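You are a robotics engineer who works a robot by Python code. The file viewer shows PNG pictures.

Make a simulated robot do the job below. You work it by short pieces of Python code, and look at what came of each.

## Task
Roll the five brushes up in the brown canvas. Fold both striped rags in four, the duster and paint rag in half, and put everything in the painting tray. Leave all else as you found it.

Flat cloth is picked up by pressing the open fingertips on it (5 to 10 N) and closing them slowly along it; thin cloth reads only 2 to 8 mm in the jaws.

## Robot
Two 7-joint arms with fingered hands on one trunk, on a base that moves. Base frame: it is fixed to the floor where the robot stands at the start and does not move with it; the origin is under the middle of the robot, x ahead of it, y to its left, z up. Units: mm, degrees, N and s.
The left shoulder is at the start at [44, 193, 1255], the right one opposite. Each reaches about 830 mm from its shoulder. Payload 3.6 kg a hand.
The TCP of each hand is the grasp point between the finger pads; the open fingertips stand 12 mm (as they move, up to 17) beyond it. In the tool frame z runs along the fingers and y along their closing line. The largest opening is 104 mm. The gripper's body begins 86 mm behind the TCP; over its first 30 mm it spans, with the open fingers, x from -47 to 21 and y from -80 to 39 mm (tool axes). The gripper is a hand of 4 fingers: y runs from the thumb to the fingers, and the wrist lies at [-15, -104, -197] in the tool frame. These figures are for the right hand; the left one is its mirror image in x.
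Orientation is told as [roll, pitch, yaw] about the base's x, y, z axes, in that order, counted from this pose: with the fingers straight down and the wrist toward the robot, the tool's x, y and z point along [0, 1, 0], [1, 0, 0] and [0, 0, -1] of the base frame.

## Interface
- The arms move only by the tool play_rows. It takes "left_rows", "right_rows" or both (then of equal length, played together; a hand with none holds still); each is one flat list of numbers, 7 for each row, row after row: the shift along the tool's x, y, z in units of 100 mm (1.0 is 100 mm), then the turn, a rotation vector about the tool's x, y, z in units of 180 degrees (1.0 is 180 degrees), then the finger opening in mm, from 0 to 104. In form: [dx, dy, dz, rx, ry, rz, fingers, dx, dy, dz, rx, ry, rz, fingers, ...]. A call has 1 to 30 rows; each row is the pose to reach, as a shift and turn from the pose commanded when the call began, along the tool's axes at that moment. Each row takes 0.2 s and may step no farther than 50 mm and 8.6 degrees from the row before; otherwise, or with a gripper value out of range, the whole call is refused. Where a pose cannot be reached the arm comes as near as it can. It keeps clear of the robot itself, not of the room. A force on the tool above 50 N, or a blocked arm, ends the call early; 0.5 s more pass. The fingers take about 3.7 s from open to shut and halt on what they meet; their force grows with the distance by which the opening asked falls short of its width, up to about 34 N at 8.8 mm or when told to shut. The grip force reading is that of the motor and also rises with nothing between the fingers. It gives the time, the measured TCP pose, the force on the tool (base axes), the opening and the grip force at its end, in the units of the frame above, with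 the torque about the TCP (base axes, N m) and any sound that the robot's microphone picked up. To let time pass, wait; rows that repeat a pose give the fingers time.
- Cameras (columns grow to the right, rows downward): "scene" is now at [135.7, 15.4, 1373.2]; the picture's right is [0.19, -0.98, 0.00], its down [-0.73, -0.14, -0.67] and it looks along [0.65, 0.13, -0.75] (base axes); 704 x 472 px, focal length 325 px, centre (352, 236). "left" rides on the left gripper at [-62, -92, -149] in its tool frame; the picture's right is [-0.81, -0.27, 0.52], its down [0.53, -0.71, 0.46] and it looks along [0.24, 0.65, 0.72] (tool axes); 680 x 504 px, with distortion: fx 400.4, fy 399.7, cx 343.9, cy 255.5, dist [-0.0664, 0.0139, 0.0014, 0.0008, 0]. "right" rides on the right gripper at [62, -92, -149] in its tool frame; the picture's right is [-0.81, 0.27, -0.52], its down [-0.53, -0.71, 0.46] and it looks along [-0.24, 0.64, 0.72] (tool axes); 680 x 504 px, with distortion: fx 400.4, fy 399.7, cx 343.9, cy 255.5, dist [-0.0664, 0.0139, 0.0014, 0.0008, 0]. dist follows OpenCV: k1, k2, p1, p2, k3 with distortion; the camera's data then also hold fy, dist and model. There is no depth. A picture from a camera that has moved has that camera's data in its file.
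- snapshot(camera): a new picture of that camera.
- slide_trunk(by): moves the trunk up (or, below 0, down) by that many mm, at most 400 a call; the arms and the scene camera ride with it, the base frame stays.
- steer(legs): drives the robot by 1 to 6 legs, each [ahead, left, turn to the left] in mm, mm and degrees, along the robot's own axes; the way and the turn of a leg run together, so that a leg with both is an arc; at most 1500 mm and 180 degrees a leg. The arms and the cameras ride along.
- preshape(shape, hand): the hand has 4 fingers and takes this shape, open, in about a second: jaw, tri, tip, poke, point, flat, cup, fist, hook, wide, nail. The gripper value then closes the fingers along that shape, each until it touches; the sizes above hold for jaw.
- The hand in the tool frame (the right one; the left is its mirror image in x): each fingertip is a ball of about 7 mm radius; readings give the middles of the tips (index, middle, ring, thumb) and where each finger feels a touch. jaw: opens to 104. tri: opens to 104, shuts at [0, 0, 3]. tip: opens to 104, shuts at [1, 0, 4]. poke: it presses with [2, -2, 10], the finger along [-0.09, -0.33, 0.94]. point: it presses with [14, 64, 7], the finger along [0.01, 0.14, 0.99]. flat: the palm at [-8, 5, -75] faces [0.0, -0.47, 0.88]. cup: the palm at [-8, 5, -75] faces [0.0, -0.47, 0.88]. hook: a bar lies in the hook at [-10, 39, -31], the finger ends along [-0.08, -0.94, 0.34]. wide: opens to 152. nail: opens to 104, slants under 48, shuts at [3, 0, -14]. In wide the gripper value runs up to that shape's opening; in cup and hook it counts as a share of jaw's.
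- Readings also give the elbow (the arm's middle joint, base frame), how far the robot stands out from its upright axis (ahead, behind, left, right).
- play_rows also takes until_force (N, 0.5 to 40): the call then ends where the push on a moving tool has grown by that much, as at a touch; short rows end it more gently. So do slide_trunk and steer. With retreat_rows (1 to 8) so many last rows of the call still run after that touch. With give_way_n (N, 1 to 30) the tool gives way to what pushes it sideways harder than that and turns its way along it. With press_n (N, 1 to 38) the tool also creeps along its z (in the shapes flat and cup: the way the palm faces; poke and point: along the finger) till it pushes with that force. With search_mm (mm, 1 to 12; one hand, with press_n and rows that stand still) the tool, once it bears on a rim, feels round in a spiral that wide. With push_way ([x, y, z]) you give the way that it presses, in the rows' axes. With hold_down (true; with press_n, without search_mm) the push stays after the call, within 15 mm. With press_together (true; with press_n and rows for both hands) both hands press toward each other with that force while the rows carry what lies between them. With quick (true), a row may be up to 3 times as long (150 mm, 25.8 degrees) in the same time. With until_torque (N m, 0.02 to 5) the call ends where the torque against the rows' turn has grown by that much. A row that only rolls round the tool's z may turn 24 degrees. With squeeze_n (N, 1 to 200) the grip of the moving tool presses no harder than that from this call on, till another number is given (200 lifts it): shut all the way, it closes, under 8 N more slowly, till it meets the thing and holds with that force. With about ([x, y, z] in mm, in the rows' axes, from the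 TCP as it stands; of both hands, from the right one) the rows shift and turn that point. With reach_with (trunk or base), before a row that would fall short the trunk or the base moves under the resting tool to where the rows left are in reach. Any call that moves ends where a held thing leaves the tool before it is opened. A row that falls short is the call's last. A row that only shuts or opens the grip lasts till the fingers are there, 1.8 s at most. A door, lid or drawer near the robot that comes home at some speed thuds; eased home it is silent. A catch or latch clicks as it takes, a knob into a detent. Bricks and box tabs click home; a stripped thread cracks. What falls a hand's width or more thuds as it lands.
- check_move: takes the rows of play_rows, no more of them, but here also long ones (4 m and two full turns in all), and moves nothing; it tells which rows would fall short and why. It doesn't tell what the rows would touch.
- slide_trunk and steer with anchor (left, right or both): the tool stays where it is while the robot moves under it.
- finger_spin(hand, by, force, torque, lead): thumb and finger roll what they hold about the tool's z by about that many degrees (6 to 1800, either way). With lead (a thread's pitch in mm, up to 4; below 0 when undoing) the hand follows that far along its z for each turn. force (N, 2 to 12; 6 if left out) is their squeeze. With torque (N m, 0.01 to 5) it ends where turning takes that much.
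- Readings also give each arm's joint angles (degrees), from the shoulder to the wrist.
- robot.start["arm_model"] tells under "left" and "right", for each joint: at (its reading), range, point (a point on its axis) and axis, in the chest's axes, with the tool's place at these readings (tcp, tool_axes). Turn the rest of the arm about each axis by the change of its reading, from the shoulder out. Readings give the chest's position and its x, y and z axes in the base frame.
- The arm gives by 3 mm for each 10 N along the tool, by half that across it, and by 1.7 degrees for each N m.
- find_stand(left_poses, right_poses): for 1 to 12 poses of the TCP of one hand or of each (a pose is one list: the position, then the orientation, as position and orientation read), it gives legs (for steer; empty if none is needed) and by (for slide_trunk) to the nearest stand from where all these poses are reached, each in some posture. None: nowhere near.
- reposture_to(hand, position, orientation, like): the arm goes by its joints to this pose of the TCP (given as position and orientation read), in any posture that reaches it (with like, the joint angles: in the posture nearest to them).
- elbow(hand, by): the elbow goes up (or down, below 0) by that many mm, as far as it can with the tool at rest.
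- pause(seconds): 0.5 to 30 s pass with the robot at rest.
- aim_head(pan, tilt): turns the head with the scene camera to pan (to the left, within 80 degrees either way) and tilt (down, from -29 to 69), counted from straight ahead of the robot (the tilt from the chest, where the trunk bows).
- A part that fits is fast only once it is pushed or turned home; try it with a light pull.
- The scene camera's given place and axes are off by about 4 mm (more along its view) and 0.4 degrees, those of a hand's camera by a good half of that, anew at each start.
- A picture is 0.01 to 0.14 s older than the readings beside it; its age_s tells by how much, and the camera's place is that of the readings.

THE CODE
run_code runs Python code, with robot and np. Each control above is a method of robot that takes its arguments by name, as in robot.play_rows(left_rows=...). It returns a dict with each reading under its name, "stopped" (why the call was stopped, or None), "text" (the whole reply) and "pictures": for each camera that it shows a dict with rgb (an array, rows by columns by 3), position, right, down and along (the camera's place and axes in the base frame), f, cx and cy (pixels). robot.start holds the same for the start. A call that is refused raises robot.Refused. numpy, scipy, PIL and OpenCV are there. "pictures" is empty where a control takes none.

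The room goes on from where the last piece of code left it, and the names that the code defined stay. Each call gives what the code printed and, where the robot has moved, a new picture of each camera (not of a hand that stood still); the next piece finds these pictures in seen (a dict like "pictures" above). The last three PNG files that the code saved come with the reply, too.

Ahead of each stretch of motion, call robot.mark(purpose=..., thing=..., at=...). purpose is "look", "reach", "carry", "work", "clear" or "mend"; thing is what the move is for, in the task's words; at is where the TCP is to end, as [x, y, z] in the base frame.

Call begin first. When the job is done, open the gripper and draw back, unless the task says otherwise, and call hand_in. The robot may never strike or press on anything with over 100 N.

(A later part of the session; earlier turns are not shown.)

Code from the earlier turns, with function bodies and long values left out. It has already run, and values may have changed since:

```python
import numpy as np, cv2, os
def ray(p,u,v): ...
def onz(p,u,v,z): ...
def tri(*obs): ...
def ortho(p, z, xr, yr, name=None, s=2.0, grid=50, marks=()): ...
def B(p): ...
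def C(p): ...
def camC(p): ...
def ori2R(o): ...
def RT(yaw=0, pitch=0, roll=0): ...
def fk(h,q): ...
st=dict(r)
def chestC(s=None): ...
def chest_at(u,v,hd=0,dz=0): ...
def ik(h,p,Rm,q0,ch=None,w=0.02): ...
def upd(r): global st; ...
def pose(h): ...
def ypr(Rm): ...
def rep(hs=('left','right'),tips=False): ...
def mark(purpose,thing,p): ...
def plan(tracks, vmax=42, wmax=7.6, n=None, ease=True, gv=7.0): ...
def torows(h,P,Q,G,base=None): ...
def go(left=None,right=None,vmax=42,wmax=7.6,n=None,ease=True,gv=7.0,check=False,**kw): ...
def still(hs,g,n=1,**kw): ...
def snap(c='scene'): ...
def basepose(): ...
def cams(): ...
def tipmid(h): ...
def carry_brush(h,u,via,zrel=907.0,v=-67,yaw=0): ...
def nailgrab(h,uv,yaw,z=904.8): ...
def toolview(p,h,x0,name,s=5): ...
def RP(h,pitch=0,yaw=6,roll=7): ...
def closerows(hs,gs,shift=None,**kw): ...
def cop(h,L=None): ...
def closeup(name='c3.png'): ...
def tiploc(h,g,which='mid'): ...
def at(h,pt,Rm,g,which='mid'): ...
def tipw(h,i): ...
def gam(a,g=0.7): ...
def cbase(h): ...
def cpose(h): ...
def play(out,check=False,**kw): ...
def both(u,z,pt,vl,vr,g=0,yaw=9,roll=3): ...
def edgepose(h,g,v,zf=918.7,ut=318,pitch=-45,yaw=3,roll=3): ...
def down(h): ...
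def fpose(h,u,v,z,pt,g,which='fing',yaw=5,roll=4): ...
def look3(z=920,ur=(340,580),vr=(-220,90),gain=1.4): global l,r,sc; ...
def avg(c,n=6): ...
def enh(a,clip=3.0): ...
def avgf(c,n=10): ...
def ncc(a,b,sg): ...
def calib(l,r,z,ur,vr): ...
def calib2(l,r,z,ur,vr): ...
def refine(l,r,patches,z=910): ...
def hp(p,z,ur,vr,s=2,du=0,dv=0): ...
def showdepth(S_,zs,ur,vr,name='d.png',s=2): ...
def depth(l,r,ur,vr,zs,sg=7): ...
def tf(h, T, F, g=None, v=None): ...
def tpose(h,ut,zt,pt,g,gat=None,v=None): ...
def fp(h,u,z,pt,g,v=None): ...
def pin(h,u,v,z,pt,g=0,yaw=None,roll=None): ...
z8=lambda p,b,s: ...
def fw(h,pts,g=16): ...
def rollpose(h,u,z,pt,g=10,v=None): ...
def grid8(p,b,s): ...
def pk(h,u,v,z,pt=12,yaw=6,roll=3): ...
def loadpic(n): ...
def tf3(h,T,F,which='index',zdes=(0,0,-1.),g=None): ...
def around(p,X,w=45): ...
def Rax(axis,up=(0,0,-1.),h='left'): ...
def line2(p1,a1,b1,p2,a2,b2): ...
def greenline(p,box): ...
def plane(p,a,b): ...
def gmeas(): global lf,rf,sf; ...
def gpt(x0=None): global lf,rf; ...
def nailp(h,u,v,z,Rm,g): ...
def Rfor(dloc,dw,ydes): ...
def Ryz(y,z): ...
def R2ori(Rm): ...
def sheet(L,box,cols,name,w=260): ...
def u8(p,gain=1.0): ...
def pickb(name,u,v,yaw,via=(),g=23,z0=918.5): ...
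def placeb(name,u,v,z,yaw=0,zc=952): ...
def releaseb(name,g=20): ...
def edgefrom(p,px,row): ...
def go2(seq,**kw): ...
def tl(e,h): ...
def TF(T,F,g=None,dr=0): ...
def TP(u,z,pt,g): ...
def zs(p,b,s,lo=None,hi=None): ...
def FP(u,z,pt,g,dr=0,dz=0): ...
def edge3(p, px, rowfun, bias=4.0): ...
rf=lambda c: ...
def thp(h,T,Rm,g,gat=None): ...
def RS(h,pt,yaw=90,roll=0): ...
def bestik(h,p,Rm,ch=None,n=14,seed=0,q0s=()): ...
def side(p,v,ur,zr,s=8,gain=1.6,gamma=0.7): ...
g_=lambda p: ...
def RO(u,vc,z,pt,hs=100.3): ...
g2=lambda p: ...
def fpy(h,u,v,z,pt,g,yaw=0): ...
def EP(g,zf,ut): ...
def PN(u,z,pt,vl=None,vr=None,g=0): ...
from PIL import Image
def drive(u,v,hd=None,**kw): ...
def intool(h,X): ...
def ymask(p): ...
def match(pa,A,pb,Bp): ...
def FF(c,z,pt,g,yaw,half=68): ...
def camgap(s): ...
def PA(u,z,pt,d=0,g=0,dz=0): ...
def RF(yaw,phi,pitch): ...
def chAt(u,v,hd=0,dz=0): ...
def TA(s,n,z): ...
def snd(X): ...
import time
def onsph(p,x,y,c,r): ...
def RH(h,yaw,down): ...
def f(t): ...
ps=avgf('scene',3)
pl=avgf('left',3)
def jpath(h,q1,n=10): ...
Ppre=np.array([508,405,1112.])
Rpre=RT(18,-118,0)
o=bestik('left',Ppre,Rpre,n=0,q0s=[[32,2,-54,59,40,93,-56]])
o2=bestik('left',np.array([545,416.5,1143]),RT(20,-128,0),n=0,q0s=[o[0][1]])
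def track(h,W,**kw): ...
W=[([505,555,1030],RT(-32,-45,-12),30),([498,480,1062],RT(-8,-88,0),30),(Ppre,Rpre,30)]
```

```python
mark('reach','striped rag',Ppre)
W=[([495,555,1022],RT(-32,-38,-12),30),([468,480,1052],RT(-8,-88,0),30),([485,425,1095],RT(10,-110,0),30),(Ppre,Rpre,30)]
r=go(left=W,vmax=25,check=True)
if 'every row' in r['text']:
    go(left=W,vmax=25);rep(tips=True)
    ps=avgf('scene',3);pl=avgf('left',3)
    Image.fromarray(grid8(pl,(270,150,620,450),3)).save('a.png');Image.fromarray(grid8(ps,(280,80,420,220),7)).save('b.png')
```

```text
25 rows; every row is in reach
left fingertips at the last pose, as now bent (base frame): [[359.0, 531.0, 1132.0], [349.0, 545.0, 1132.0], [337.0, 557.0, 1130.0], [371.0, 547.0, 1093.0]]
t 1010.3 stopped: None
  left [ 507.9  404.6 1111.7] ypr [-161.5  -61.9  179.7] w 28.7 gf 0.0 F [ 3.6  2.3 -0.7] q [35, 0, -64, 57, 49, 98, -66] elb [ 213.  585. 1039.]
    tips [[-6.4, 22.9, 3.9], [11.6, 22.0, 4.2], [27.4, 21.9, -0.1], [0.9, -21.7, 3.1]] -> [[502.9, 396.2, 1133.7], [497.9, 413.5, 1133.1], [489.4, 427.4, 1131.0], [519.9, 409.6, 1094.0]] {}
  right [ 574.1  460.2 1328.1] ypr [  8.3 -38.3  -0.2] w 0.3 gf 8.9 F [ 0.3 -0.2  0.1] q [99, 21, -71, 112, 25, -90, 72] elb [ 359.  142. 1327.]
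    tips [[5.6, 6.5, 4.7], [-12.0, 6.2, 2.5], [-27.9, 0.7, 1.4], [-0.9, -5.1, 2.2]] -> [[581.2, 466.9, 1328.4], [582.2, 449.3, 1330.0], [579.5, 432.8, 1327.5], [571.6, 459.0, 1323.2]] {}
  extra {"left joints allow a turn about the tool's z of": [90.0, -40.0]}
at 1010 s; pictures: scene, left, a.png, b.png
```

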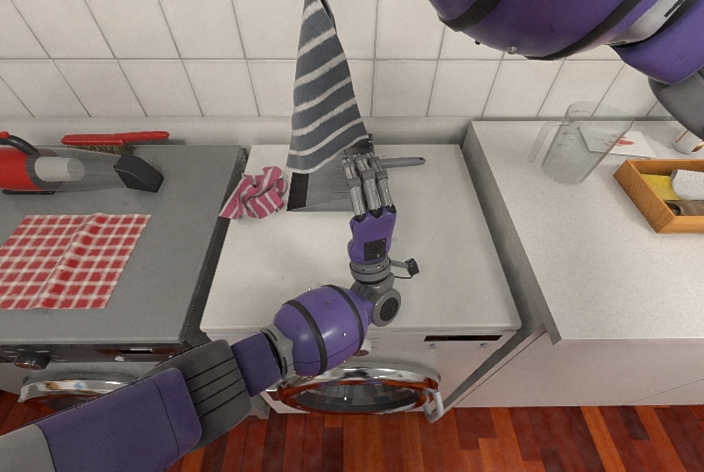

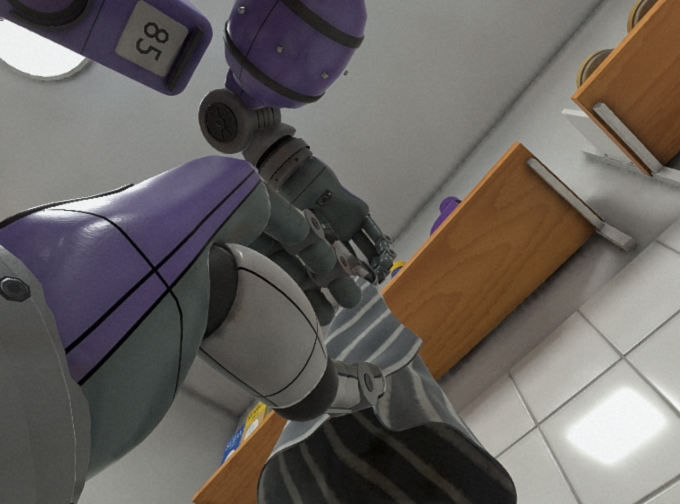

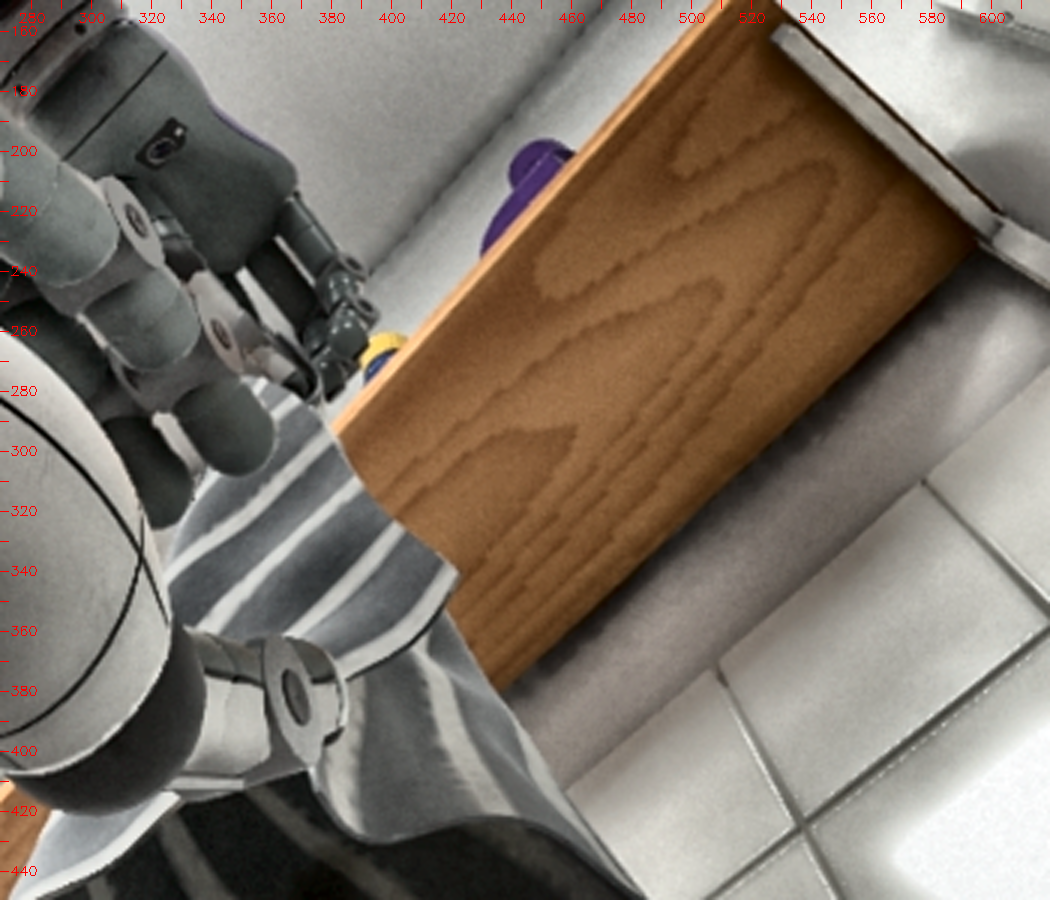

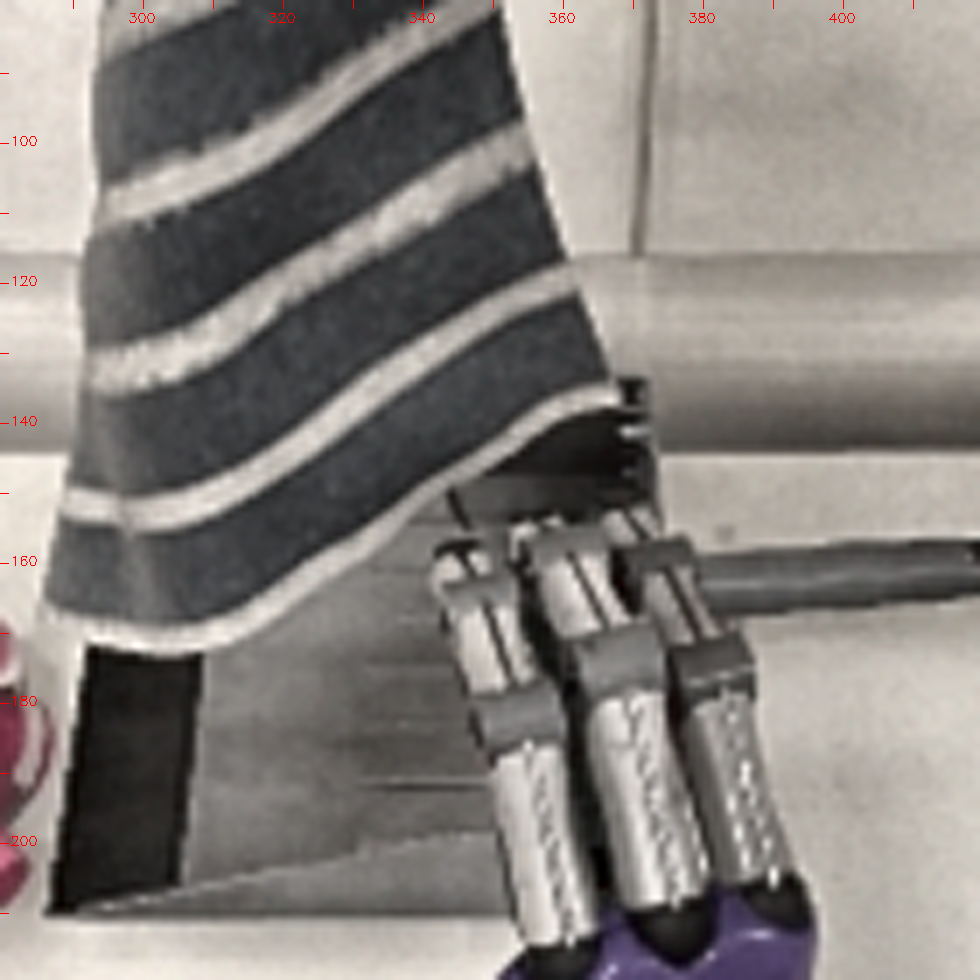

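```python
for k,a,b in[('D',(422,342),(368,137.5)),('w6',(402,323),(361.5,119.5)),('w5',(389,310),(355.5,100)),('B',(374,407),(346.5,155))]:
    X,e=tri((pl,*a),(ps,*b));print(k,X,e)
Mo=match(pl,[(415,356),(405,366),(395,372),(385,376)],ps,[(368,137.5),(360,139),(350,145.5),(340,153),(330,161),(320,169)])
for x,y in[(374,407),(385,378)]:
  o,d=ray(pl,x,y);print([((o+d*t).round().tolist(),np.linalg.norm(o+d*t-pose('right')[0]).round()) for t in(190,200,210,220,230,240)])
Image.fromarray(grid8(pl,(320,300,470,450),7)).save('a.png')
```

```text
D [ 549.5  397.  1130.7] [0.8, 0.8]
w6 [ 549.5  407.4 1160.7] [0.7, 0.7]
w5 [ 551.   416.6 1189.1] [1.2, 1.2]
B [ 540.3  429.1 1105.6] [0.4, 0.4]
(415, 356) [362. 139.] [ 550.8  405.7 1128. ] [0.0, 0.0]
(405, 366) [357. 141.] [ 549.1  412.3 1125.5] [0.0, 0.0]
(395, 372) [354. 143.] [ 546.2  417.5 1123.6] [0.0, 0.0]
(385, 376) [351. 145.] [ 542.9  421.9 1122.5] [0.0, 0.0]
len 19.118198026904594
[([532.0, 420.0, 1093.0], np.float64(242.0)), ([536.0, 425.0, 1100.0], np.float64(234.0)), ([541.0, 431.0, 1107.0], np.float64(225.0)), ([546.0, 436.0, 1114.0], np.float64(217.0)), ([551.0, 441.0, 1121.0], np.float64(209.0)), ([555.0, 447.0, 1128.0], np.float64(201.0))]
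[([530.0, 409.0, 1101.0], np.float64(237.0)), ([535.0, 414.0, 1109.0], np.float64(228.0)), ([540.0, 419.0, 1116.0], np.float64(219.0)), ([544.0, 424.0, 1124.0], np.float64(210.0)), ([549.0, 428.0, 1131.0], np.float64(201.0)), ([554.0, 433.0, 1138.0], np.float64(193.0))]
at 1010 s; pictures: a.png
```

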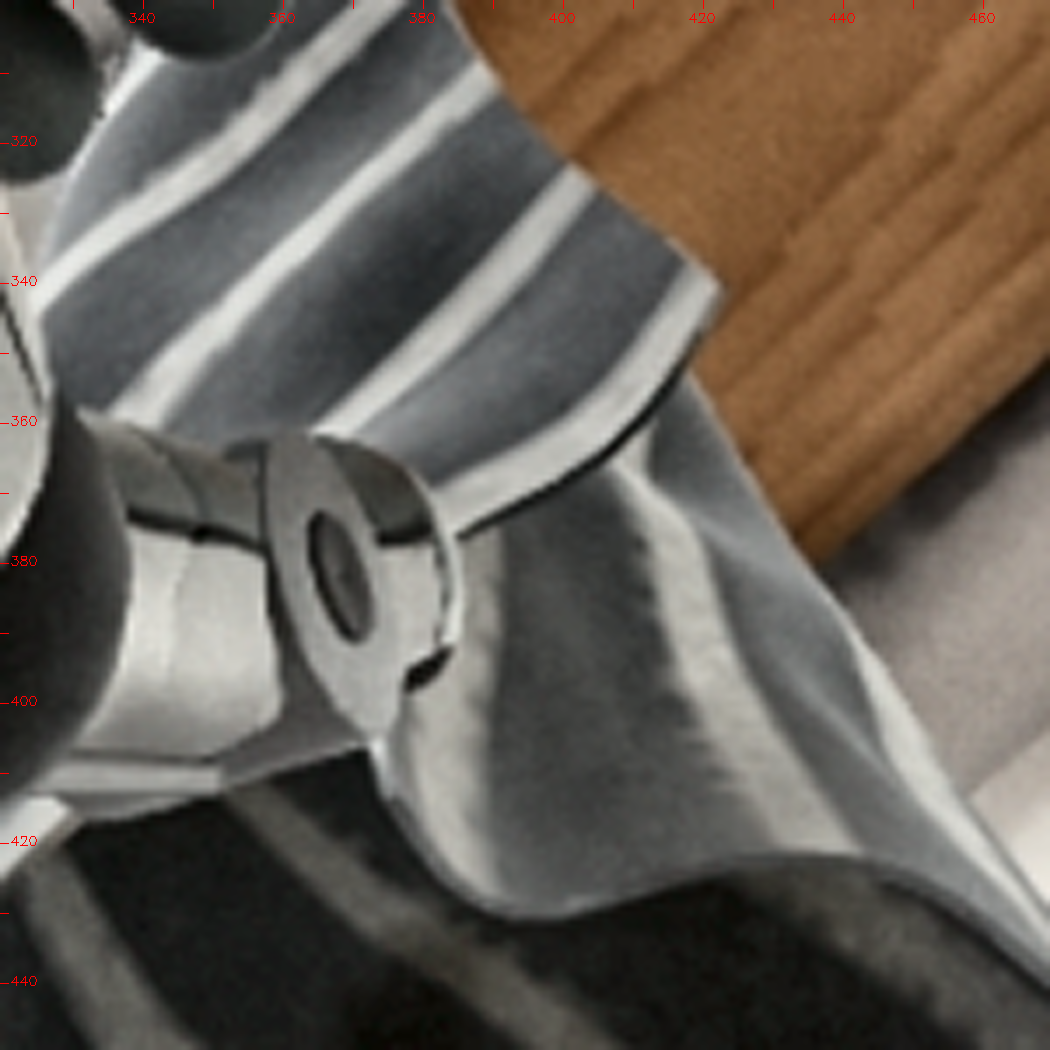

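```python
R1=RT(15,-122,0);R2=RT(14,-127,0)
W=[thp('left',(546,402,1100),R1,30),thp('left',(566,402,1110),R2,30),thp('left',(567,406,1124),R2,30),thp('left',(565,416,1127),R2,28)]
print([w[0].round(1) for w in W])
mark('reach','striped rag',W[-1][0])
r=go(left=W,vmax=10,check=True)
if 'every row' in r['text']:
    go(left=W,vmax=10);rep(['left'],tips=True)
    ps=avgf('scene',2);pl=avgf('left',2)
    Image.fromarray(grid8(pl,(280,250,480,450),5)).save('a.png');Image.fromarray(grid8(ps,(280,60,420,200),7)).save('b.png')
```

```text
[array([ 532.2,  398.3, 1117.6]), array([ 550.7,  398.2, 1126.3]), array([ 551.7,  402.2, 1140.3]), array([ 550.3,  412.3, 1142.5])]
9 rows; every row is in reach
left fingertips at the last pose, as now bent (base frame): [[394.0, 550.0, 1162.0], [385.0, 564.0, 1162.0], [373.0, 577.0, 1160.0], [412.0, 568.0, 1127.0]]
t 1012.6 stopped: None
  left [ 550.3  412.  1142.2] ypr [-165.7  -53.1  179.8] w 28.3 gf 0.1 F [ 4.   2.5 -0.6] q [50, -2, -76, 41, 60, 107, -56] elb [ 270.  574. 1084.]
    tips [[-6.5, 21.2, 3.7], [11.6, 22.0, 4.2], [27.8, 21.0, -0.3], [0.9, -21.7, 3.1]] -> [[542.4, 403.3, 1161.4], [537.9, 420.8, 1162.3], [531.1, 435.8, 1158.9], [565.1, 416.7, 1126.7]] {}
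  extra {"left joints allow a turn about the tool's z of": [90.0, -20.0]}
at 1013 s; pictures: scene, left, a.png, b.png
```

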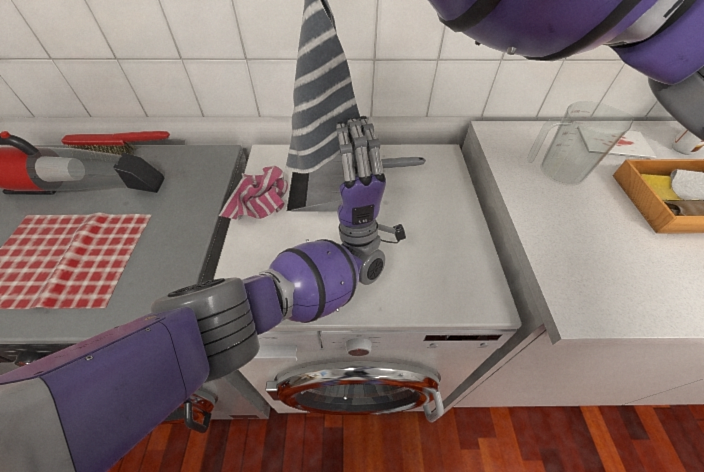

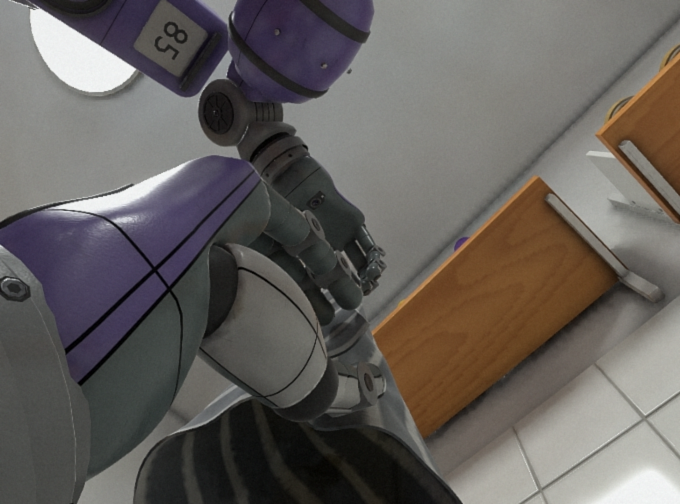

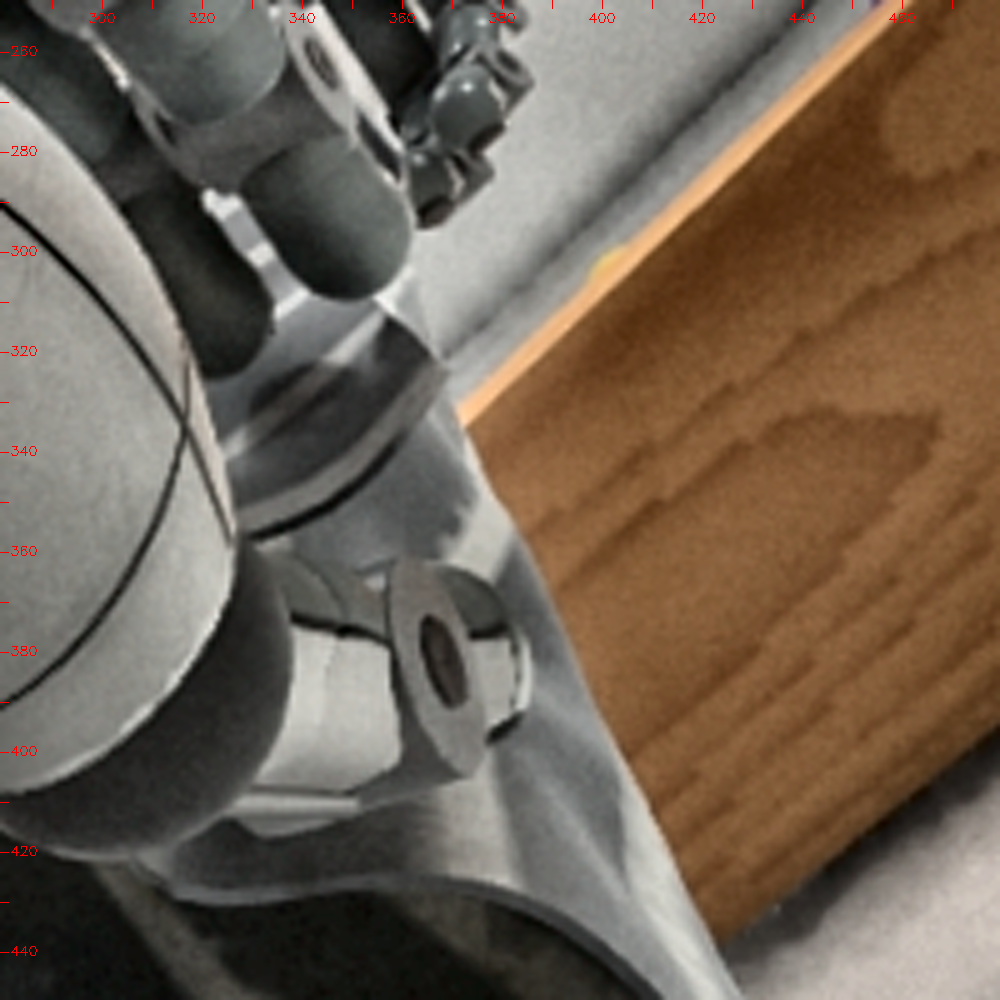

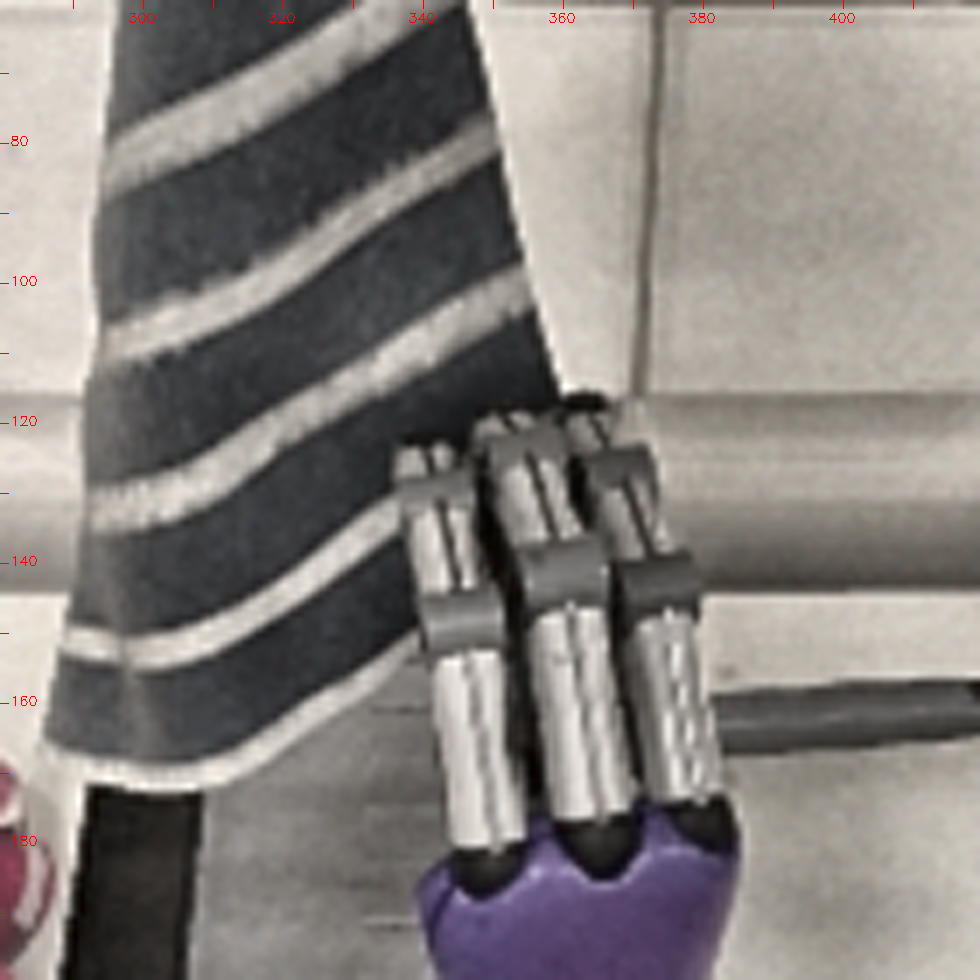

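```python
go(left=[([549,415.5,1144],R2,14),([548.5,416,1145],R2,0)],n=4,squeeze_n=16)
still('left',0,3);rep(tips=True)
ps=avgf('scene',2);pl=avgf('left',2)
Image.fromarray(grid8(pl,(280,250,480,450),5)).save('a.png')
```

```text
t 1015.5 stopped: None
  left [ 549.2  416.1 1144.9] ypr [-165.8  -53.1  179.9] w 0.0 gf 16.2 F [ 4.1  2.6 -0.8] q [49, 0, -76, 44, 60, 107, -57] elb [ 270.  583. 1082.]
    tips [[-1.8, 2.7, 4.1], [12.9, 0.1, 5.0], [27.4, -1.5, 0.3], [2.0, -7.4, 4.5]] -> [[551.3, 414.8, 1149.5], [549.9, 429.6, 1148.0], [543.6, 443.0, 1143.9], [556.5, 420.0, 1141.7]] {}
  right [ 574.1  460.1 1328.2] ypr [  8.3 -38.3  -0.1] w 0.3 gf 9.3 F [ 0.4 -0.   0.3] q [99, 21, -71, 112, 25, -89, 72] elb [ 358.  142. 1328.]
    tips [[5.6, 6.5, 4.7], [-12.0, 6.2, 2.5], [-27.9, 0.7, 1.4], [-0.9, -5.1, 2.2]] -> [[581.2, 466.8, 1328.5], [582.1, 449.2, 1330.1], [579.5, 432.7, 1327.6], [571.6, 458.9, 1323.3]] {}
  extra {'left_mean force': [3.13, 3.68, -0.65], 'right_mean force': [0.38, 0.1, 0.26], "left joints allow a turn about the tool's z of": [90.0, -20.0]}
at 1016 s; pictures: scene, left, a.png
```

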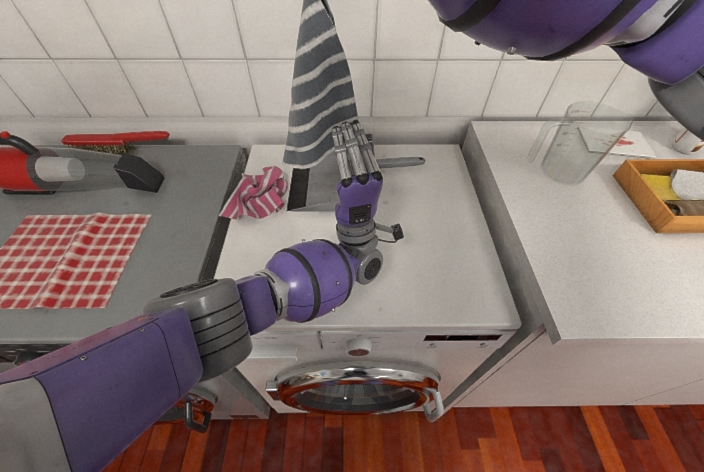

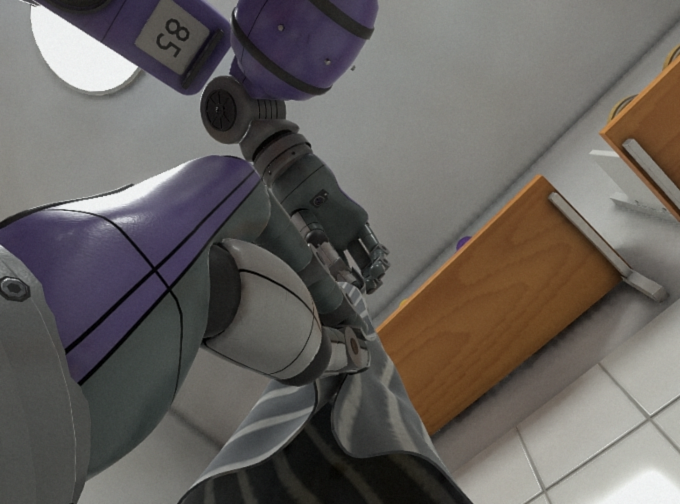

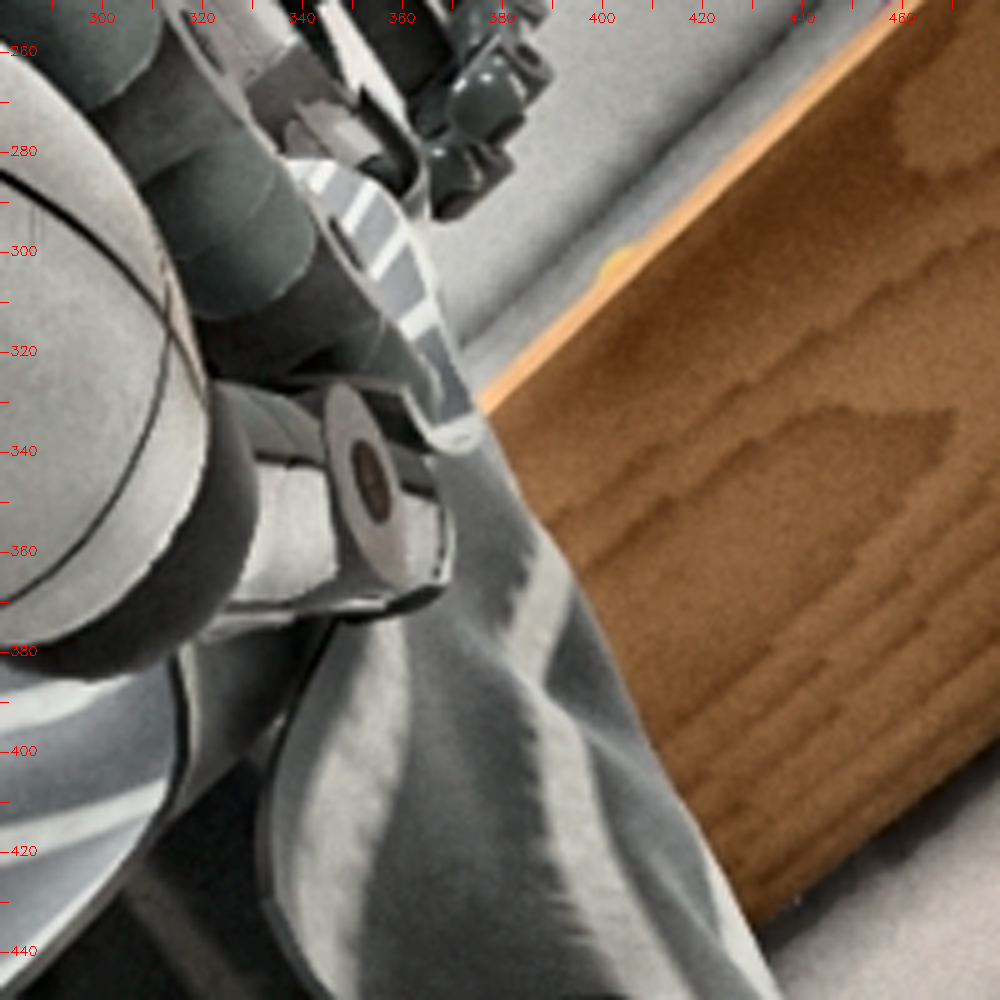

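```python
mark('work','striped rag',[415,512,1150])
Lw=[([520,430,1140],RF(8,-5,-112),0),([472,465,1130],RF(-4,-15,-92),0),([432,498,1138],RF(-14,-25,-74),0),([416,511,1150],RF(-20,-32,-65),0)]
Rw=[([592,458,1306],RT(20,-35,0),0),([606,450,1262],RT(40,-30,0),0),([610,444,1200],RT(58,-25,0),0),([604,443,1152],RT(68,-22,0),0)]
print([np.linalg.norm(np.array(a[0])-b[0]).round() for a,b in zip(Lw,Rw)])
r=go(left=Lw,right=Rw,vmax=16,wmax=5,check=True)
if 'every row' in r['text']:
    go(left=Lw,right=Rw,vmax=16,wmax=5);rep()
    time.sleep(2)
```

```text
[np.float64(183.0), np.float64(189.0), np.float64(196.0), np.float64(200.0)]
19 rows; left hand would fall short: row 19 (row 19: joint 4 at its end (1 is at the shoulder); short by 4.0 mm and 2.0 degrees; the last pose is in reach with the trunk moved by -450.0 mm; with reach_with the robot looks for a place from which the rows are in reach)
left fingertips at the last pose, as now bent (base frame): [[246.0, 613.0, 1151.0], [246.0, 624.0, 1141.0], [242.0, 636.0, 1134.0], [241.0, 611.0, 1141.0]]
right fingertips at the last pose, as now bent (base frame): [[435.0, 613.0, 1150.0]
at 1016 s; pictures: scene
```

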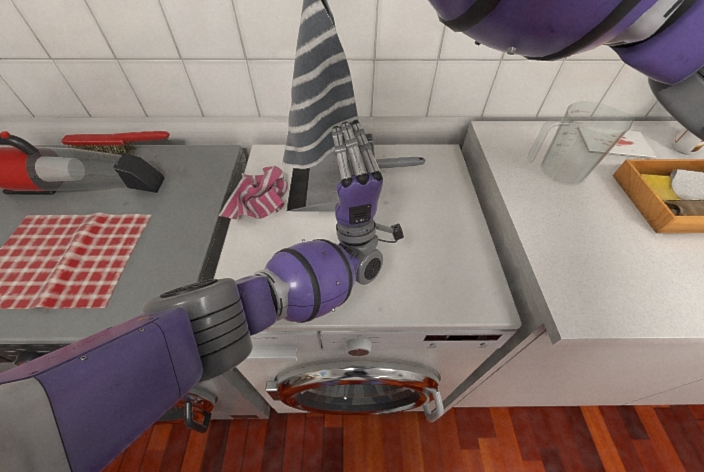

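```python
mark('work','striped rag',[468,535,1160])
Lw=[([525,432,1142],RF(6,-5,-112),0),([492,472,1135],RF(-10,-15,-92),0),([472,512,1146],RF(-22,-25,-74),0),([468,535,1160],RF(-30,-32,-65),0)]
Rw=[([596,458,1308],RT(18,-35,0),0),([618,446,1268],RT(36,-30,0),0),([634,434,1210],RT(52,-25,0),0),([638,430,1162],RT(60,-22,0),0)]
print([np.linalg.norm(np.array(a[0])-b[0]).round() for a,b in zip(Lw,Rw)])
r=go(left=Lw,right=Rw,vmax=16,wmax=5,check=True)
if 'every row' in r['text']:
    go(left=Lw,right=Rw,vmax=16,wmax=5);rep()
    time.sleep(2)
```

```text
[np.float64(182.0), np.float64(185.0), np.float64(191.0), np.float64(200.0)]
20 rows; every row is in reach
left fingertips at the last pose, as now bent (base frame): [[288.0, 650.0, 1162.0], [290.0, 661.0, 1151.0], [288.0, 674.0, 1144.0], [283.0, 649.0, 1151.0]]
right fingertips at the last pose, as now bent (base frame): [[473.0, 611.0, 1160.0], [490.0, 607.0, 1161.0], [505.0, 598.0, 1161.0], [477.0, 599.0, 1158.0]]
t 1020.6 stopped: None
  left [ 467.5  535.9 1160.1] ypr [ 18.4 -50.2 -56. ] w 0.0 gf 16.2 F [2.6 0.1 0.3] q [42, 71, -70, 136, 119, 46, -32] elb [ 139.  898. 1210.]
  right [ 637.3  429.5 1161.8] ypr [ 59.6 -21.8   0.4] w 0.3 gf 10.2 F [0.2 0.2 0.2] q [86, 29, -70, 76, 96, -45, -23] elb [ 339.  100. 1259.]
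  extra {"left joints allow a turn about the tool's z of": [250.0, -30.0], "right joints allow a turn about the tool's z of": [160.0, -50.0]}
at 1021 s; pictures: scene, right, left
```

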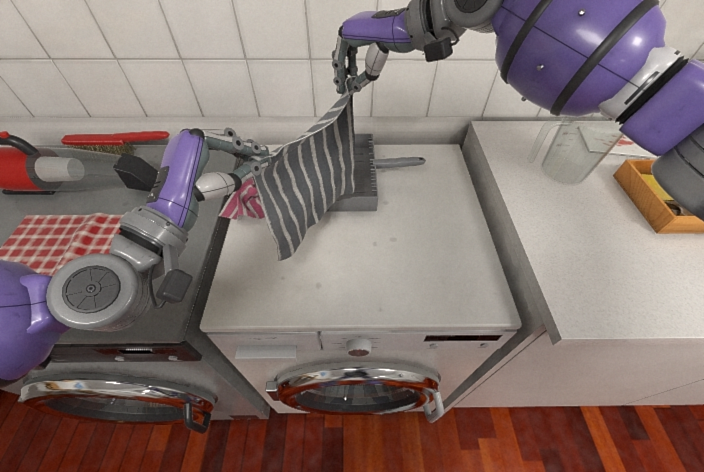

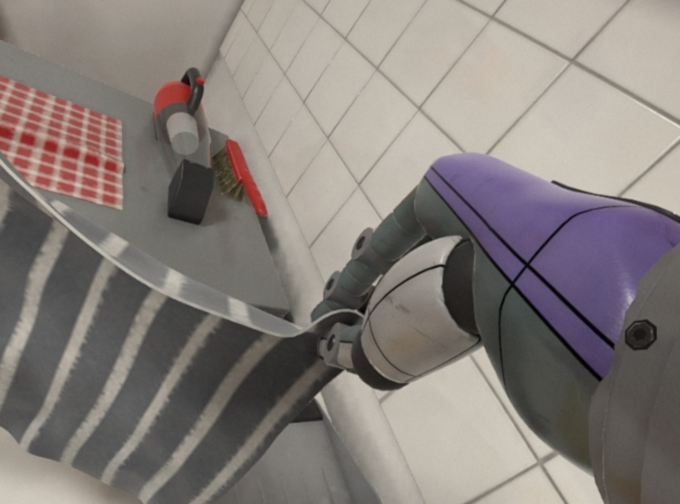

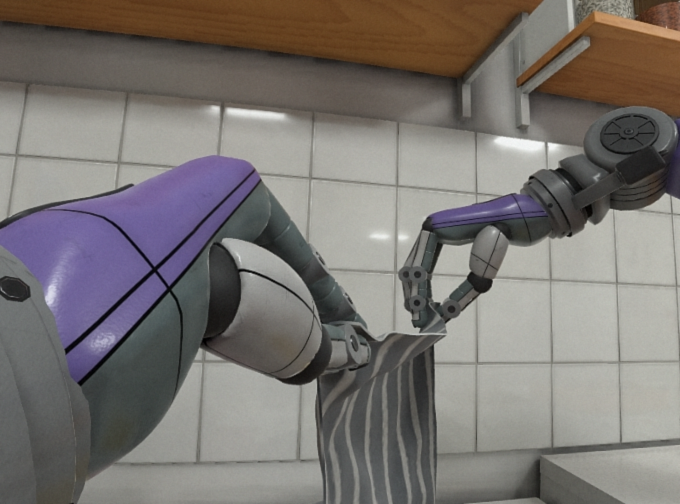

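```python
time.sleep(1.5)
ps=avgf('scene',4);pl=avgf('left',4);pr=avgf('right',4)
Image.fromarray(grid8(ps,(220,70,390,275),6)).save('a.png')
Image.fromarray(grid8(pl,(290,260,480,504),5)).save('b.png')
Image.fromarray(grid8(pr,(0,140,380,504),3)).save('c.png')
```

```text
at 1023 s; pictures: a.png, b.png, c.png
```

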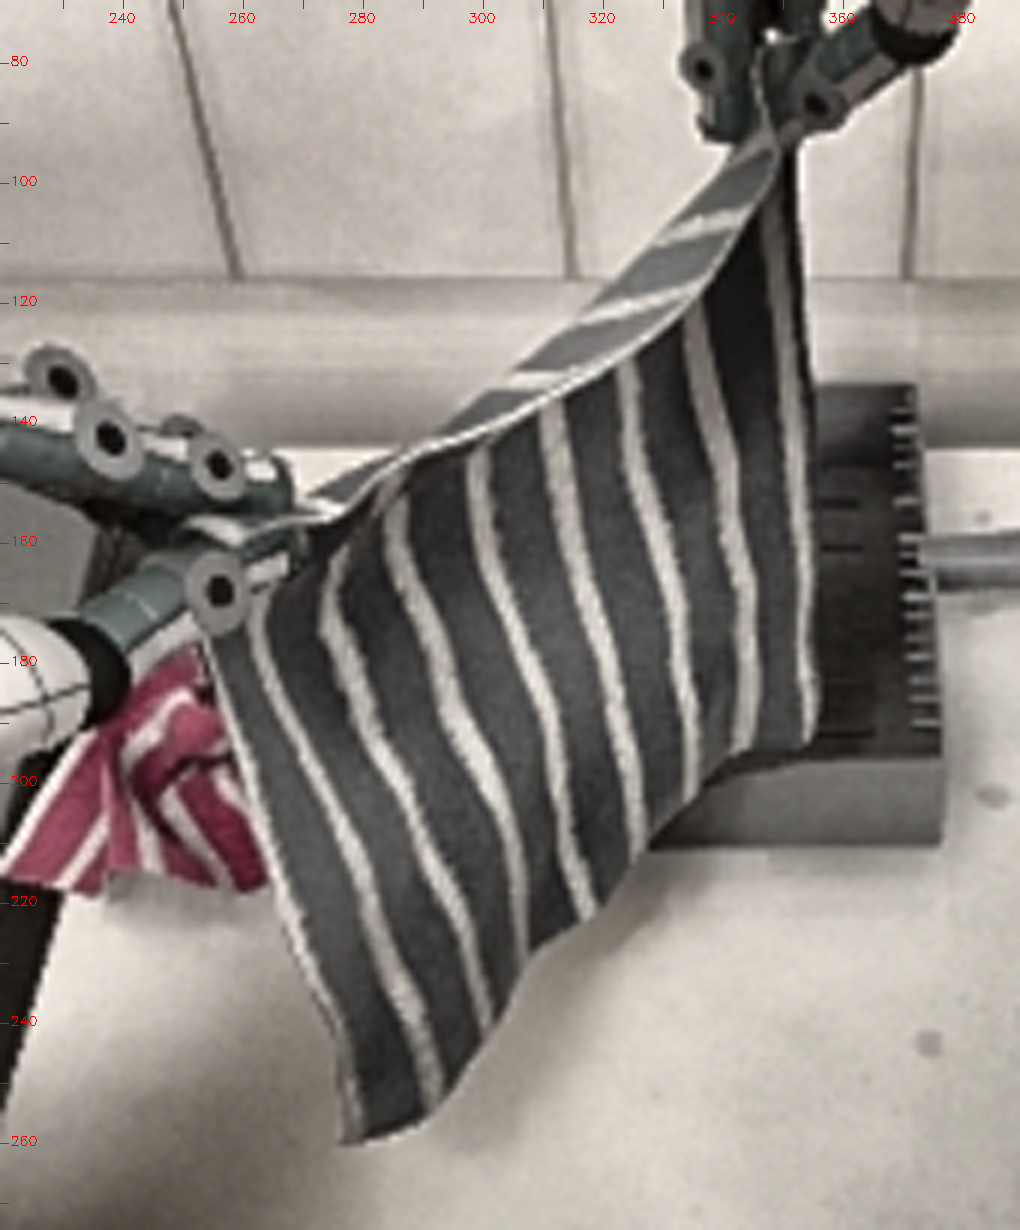

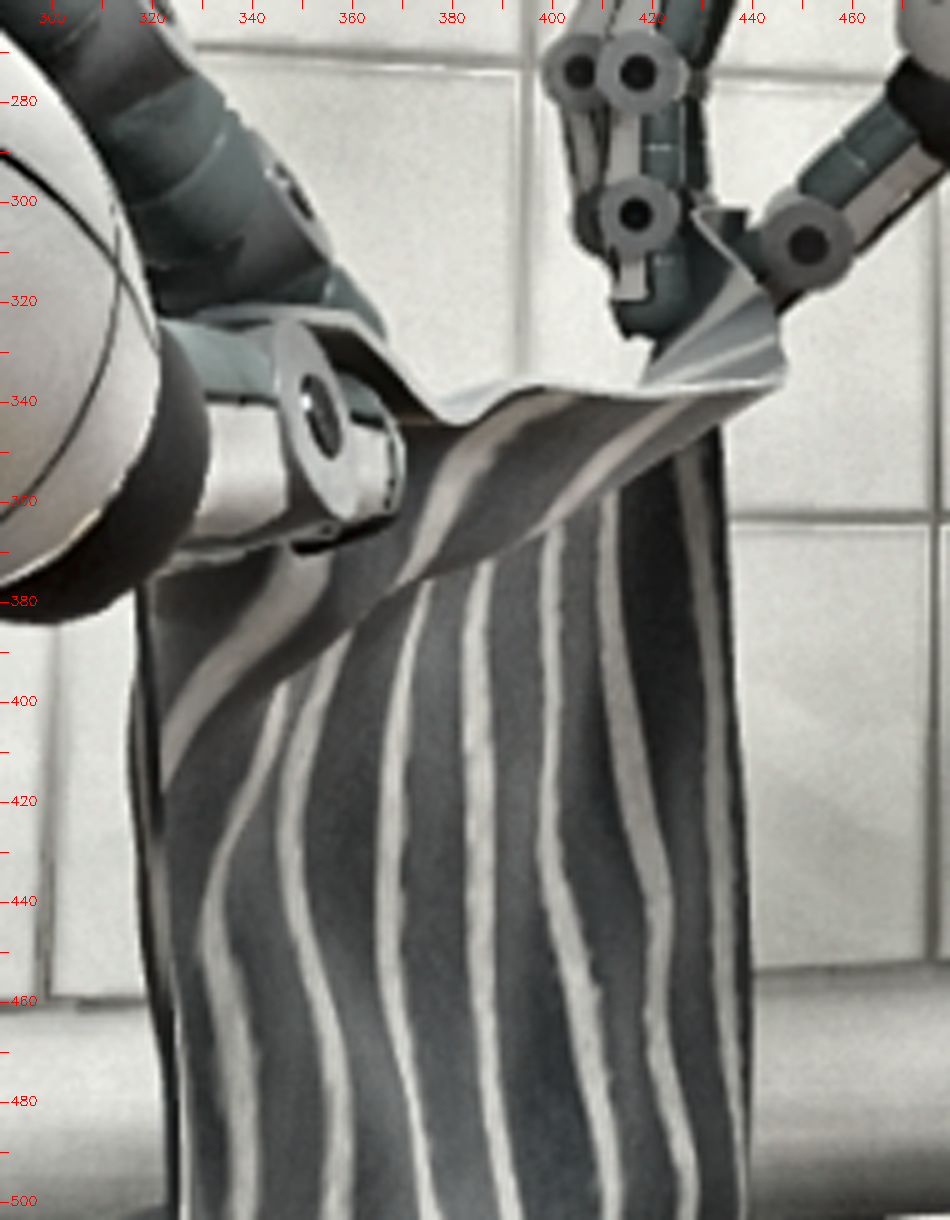

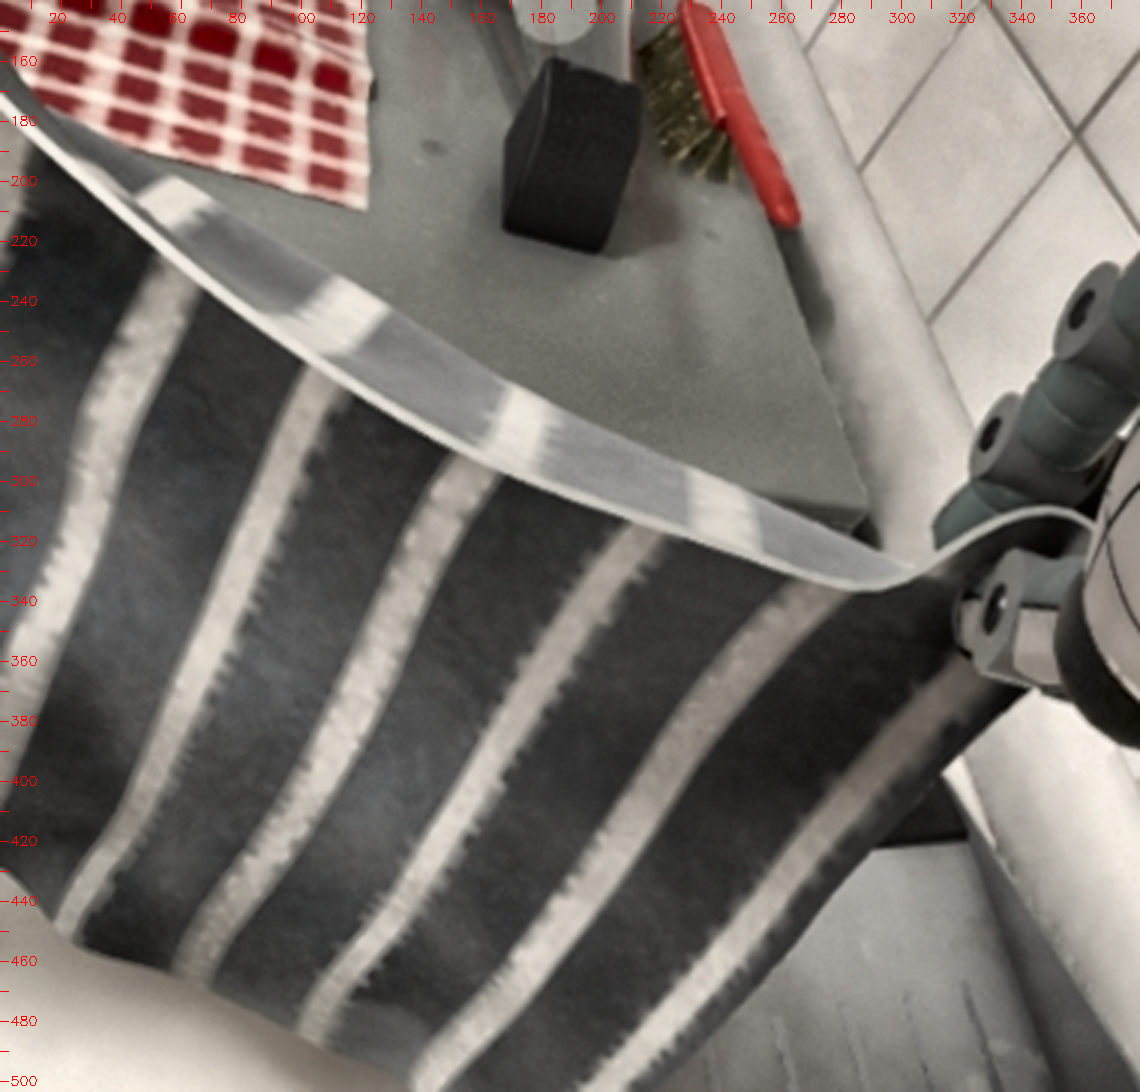

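```python
for a,b in[((141,500),(343,195)),((103,485),(334.5,203)),((64,467),(326,212)),((22,450),(317,223))]: print(tri((pr,*a),(ps,*b)))
for z in(920,930): print(z,onz(ps,277,261,z).round(),onz(ps,292,255,z).round(),onz(ps,307,230,z).round(),onz(ps,355,193,z).round())
# top edge whites
for a,b in[((240,323),(342,107)),((171,297),(331,122)),((105,257),(314,135)),((48,217),(293,144))]: print(tri((pr,*a),(ps,*b)))
print(tri((pl,330,323),(ps,250.5,157)))
```

```text
(array([620.8, 440.7, 941. ]), [1.8, 1.8])
(array([596.8, 456.2, 940.6]), [0.1, 0.1])
(array([572.5, 472.1, 939.7]), [0.4, 0.4])
(array([547.5, 488.5, 934.7]), [0.7, 0.7])
920 [468. 559. 920.] [482. 533. 920.] [542. 510. 920.] [647. 414. 920.]
930 [462. 557. 930.] [475. 531. 930.] [534. 508. 930.] [637. 414. 930.]
(array([ 591.7,  435.1, 1154.8]), [0.7, 0.7])
(array([ 568.6,  451.9, 1144.9]), [0.1, 0.1])
(array([ 545.8,  476.1, 1137.6]), [0.3, 0.3])
(array([ 525.3,  503.2, 1133.4]), [3.7, 3.7])
(array([ 460.5,  545.9, 1164.5]), [1.1, 1.1])
at 1023 s; pictures: none, as the robot has not moved
```

```python
mark('carry','striped rag',[420,347,1160])
drive(0,232,0);rep()
eL=np.array([np.cos(np.radians(-20)),np.sin(np.radians(-20)),0]);eS=np.array([-eL[1],eL[0],0]);PL0=np.array([384,308,0.])
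def SL(s,zl,zr,pl_,phi,pr_,g=0,sp=215,dl=0,ds=0):
    return dict(left=(PL0+s*eS+dl*eL+[0,0,zl],RF(-20,phi,pl_),g),right=(PL0+(s+ds)*eS+(sp+dl)*eL+[0,0,zr],RT(70,pr_,0),g))
seq=[SL(-6,1120,1112,-62,-32,-20,sp=212,dl=12),SL(-8,1094,1084,-60,-32,-18),SL(3,1081,1071,-60,-32,-16),SL(18,1068,1058,-60,-32,-16),SL(48,1036,1027,-60,-32,-16),SL(80,1002,994,-58,-32,-16),SL(104,974,967,-56,-30,-18)]
r=go2(seq,vmax=13,check=True)
r=go2(seq+[SL(70,935,932,-52,-20,-26),SL(40,900,898,-48,-10,-32),SL(14,873,873,-45,-4,-36)],vmax=24,check=True)
```

```text
[-47.56500281124999, -189.05856369803985, -0.1] None (np.float64(5.1), np.float64(226.9), -0.1)
t 1025.7 stopped: None
  left [ 421.   341.8 1159.4] ypr [ 18.2 -50.3 -56. ] w 0.0 gf 16.0 F [2.5 0.2 0.2] q [42, 71, -70, 136, 119, 46, -32] elb [  93.  705. 1210.]
  right [ 590.   234.8 1161.3] ypr [ 59.3 -21.8   0.3] w 0.3 gf 9.9 F [ 0.5 -0.1  0.1] q [86, 29, -70, 76, 96, -45, -23] elb [ 290.  -95. 1259.]
22 rows; right hand would fall short: row 20, 21, 22 (row 20: the arm is stretched; short by 11.0 mm and 1.0 degrees; the last pose is in reach with the trunk moved by -100.0 mm; with reach_with the robot looks for a place from which the rows are in reach)
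left fingertips at the last pose, as now bent (base frame): [[282.0, 512.0, 976.0], [281.0, 524.0, 966.0], [277.0, 536.0, 959.0], [275.0, 511.0, 968.0]]
right fingertips at the last pose, as now bent (base frame): [[485.0, 511.0, 965.0], [503.0, 511.0,
18 rows; right hand would fall short: row 11, 12, 13, 14, 15, 16, 17, 18 (row 11: the arm is stretched; short by 16.0 mm and 1.0 degrees; the last pose is in reach with the trunk moved by -100.0 mm; with reach_with the robot looks for a place from which the rows are in reach)
left fingertips at the last pose, as now bent (base frame): [[278.0, 421.0, 873.0], [277.0, 436.0, 869.0], [274.0, 451.0, 870.0], [270.0, 424.0, 867.0]]
right fingertips at the last pose, as now bent (base frame): [[482.0, 422.0, 87
at 1026 s; pictures: scene, right, left
```

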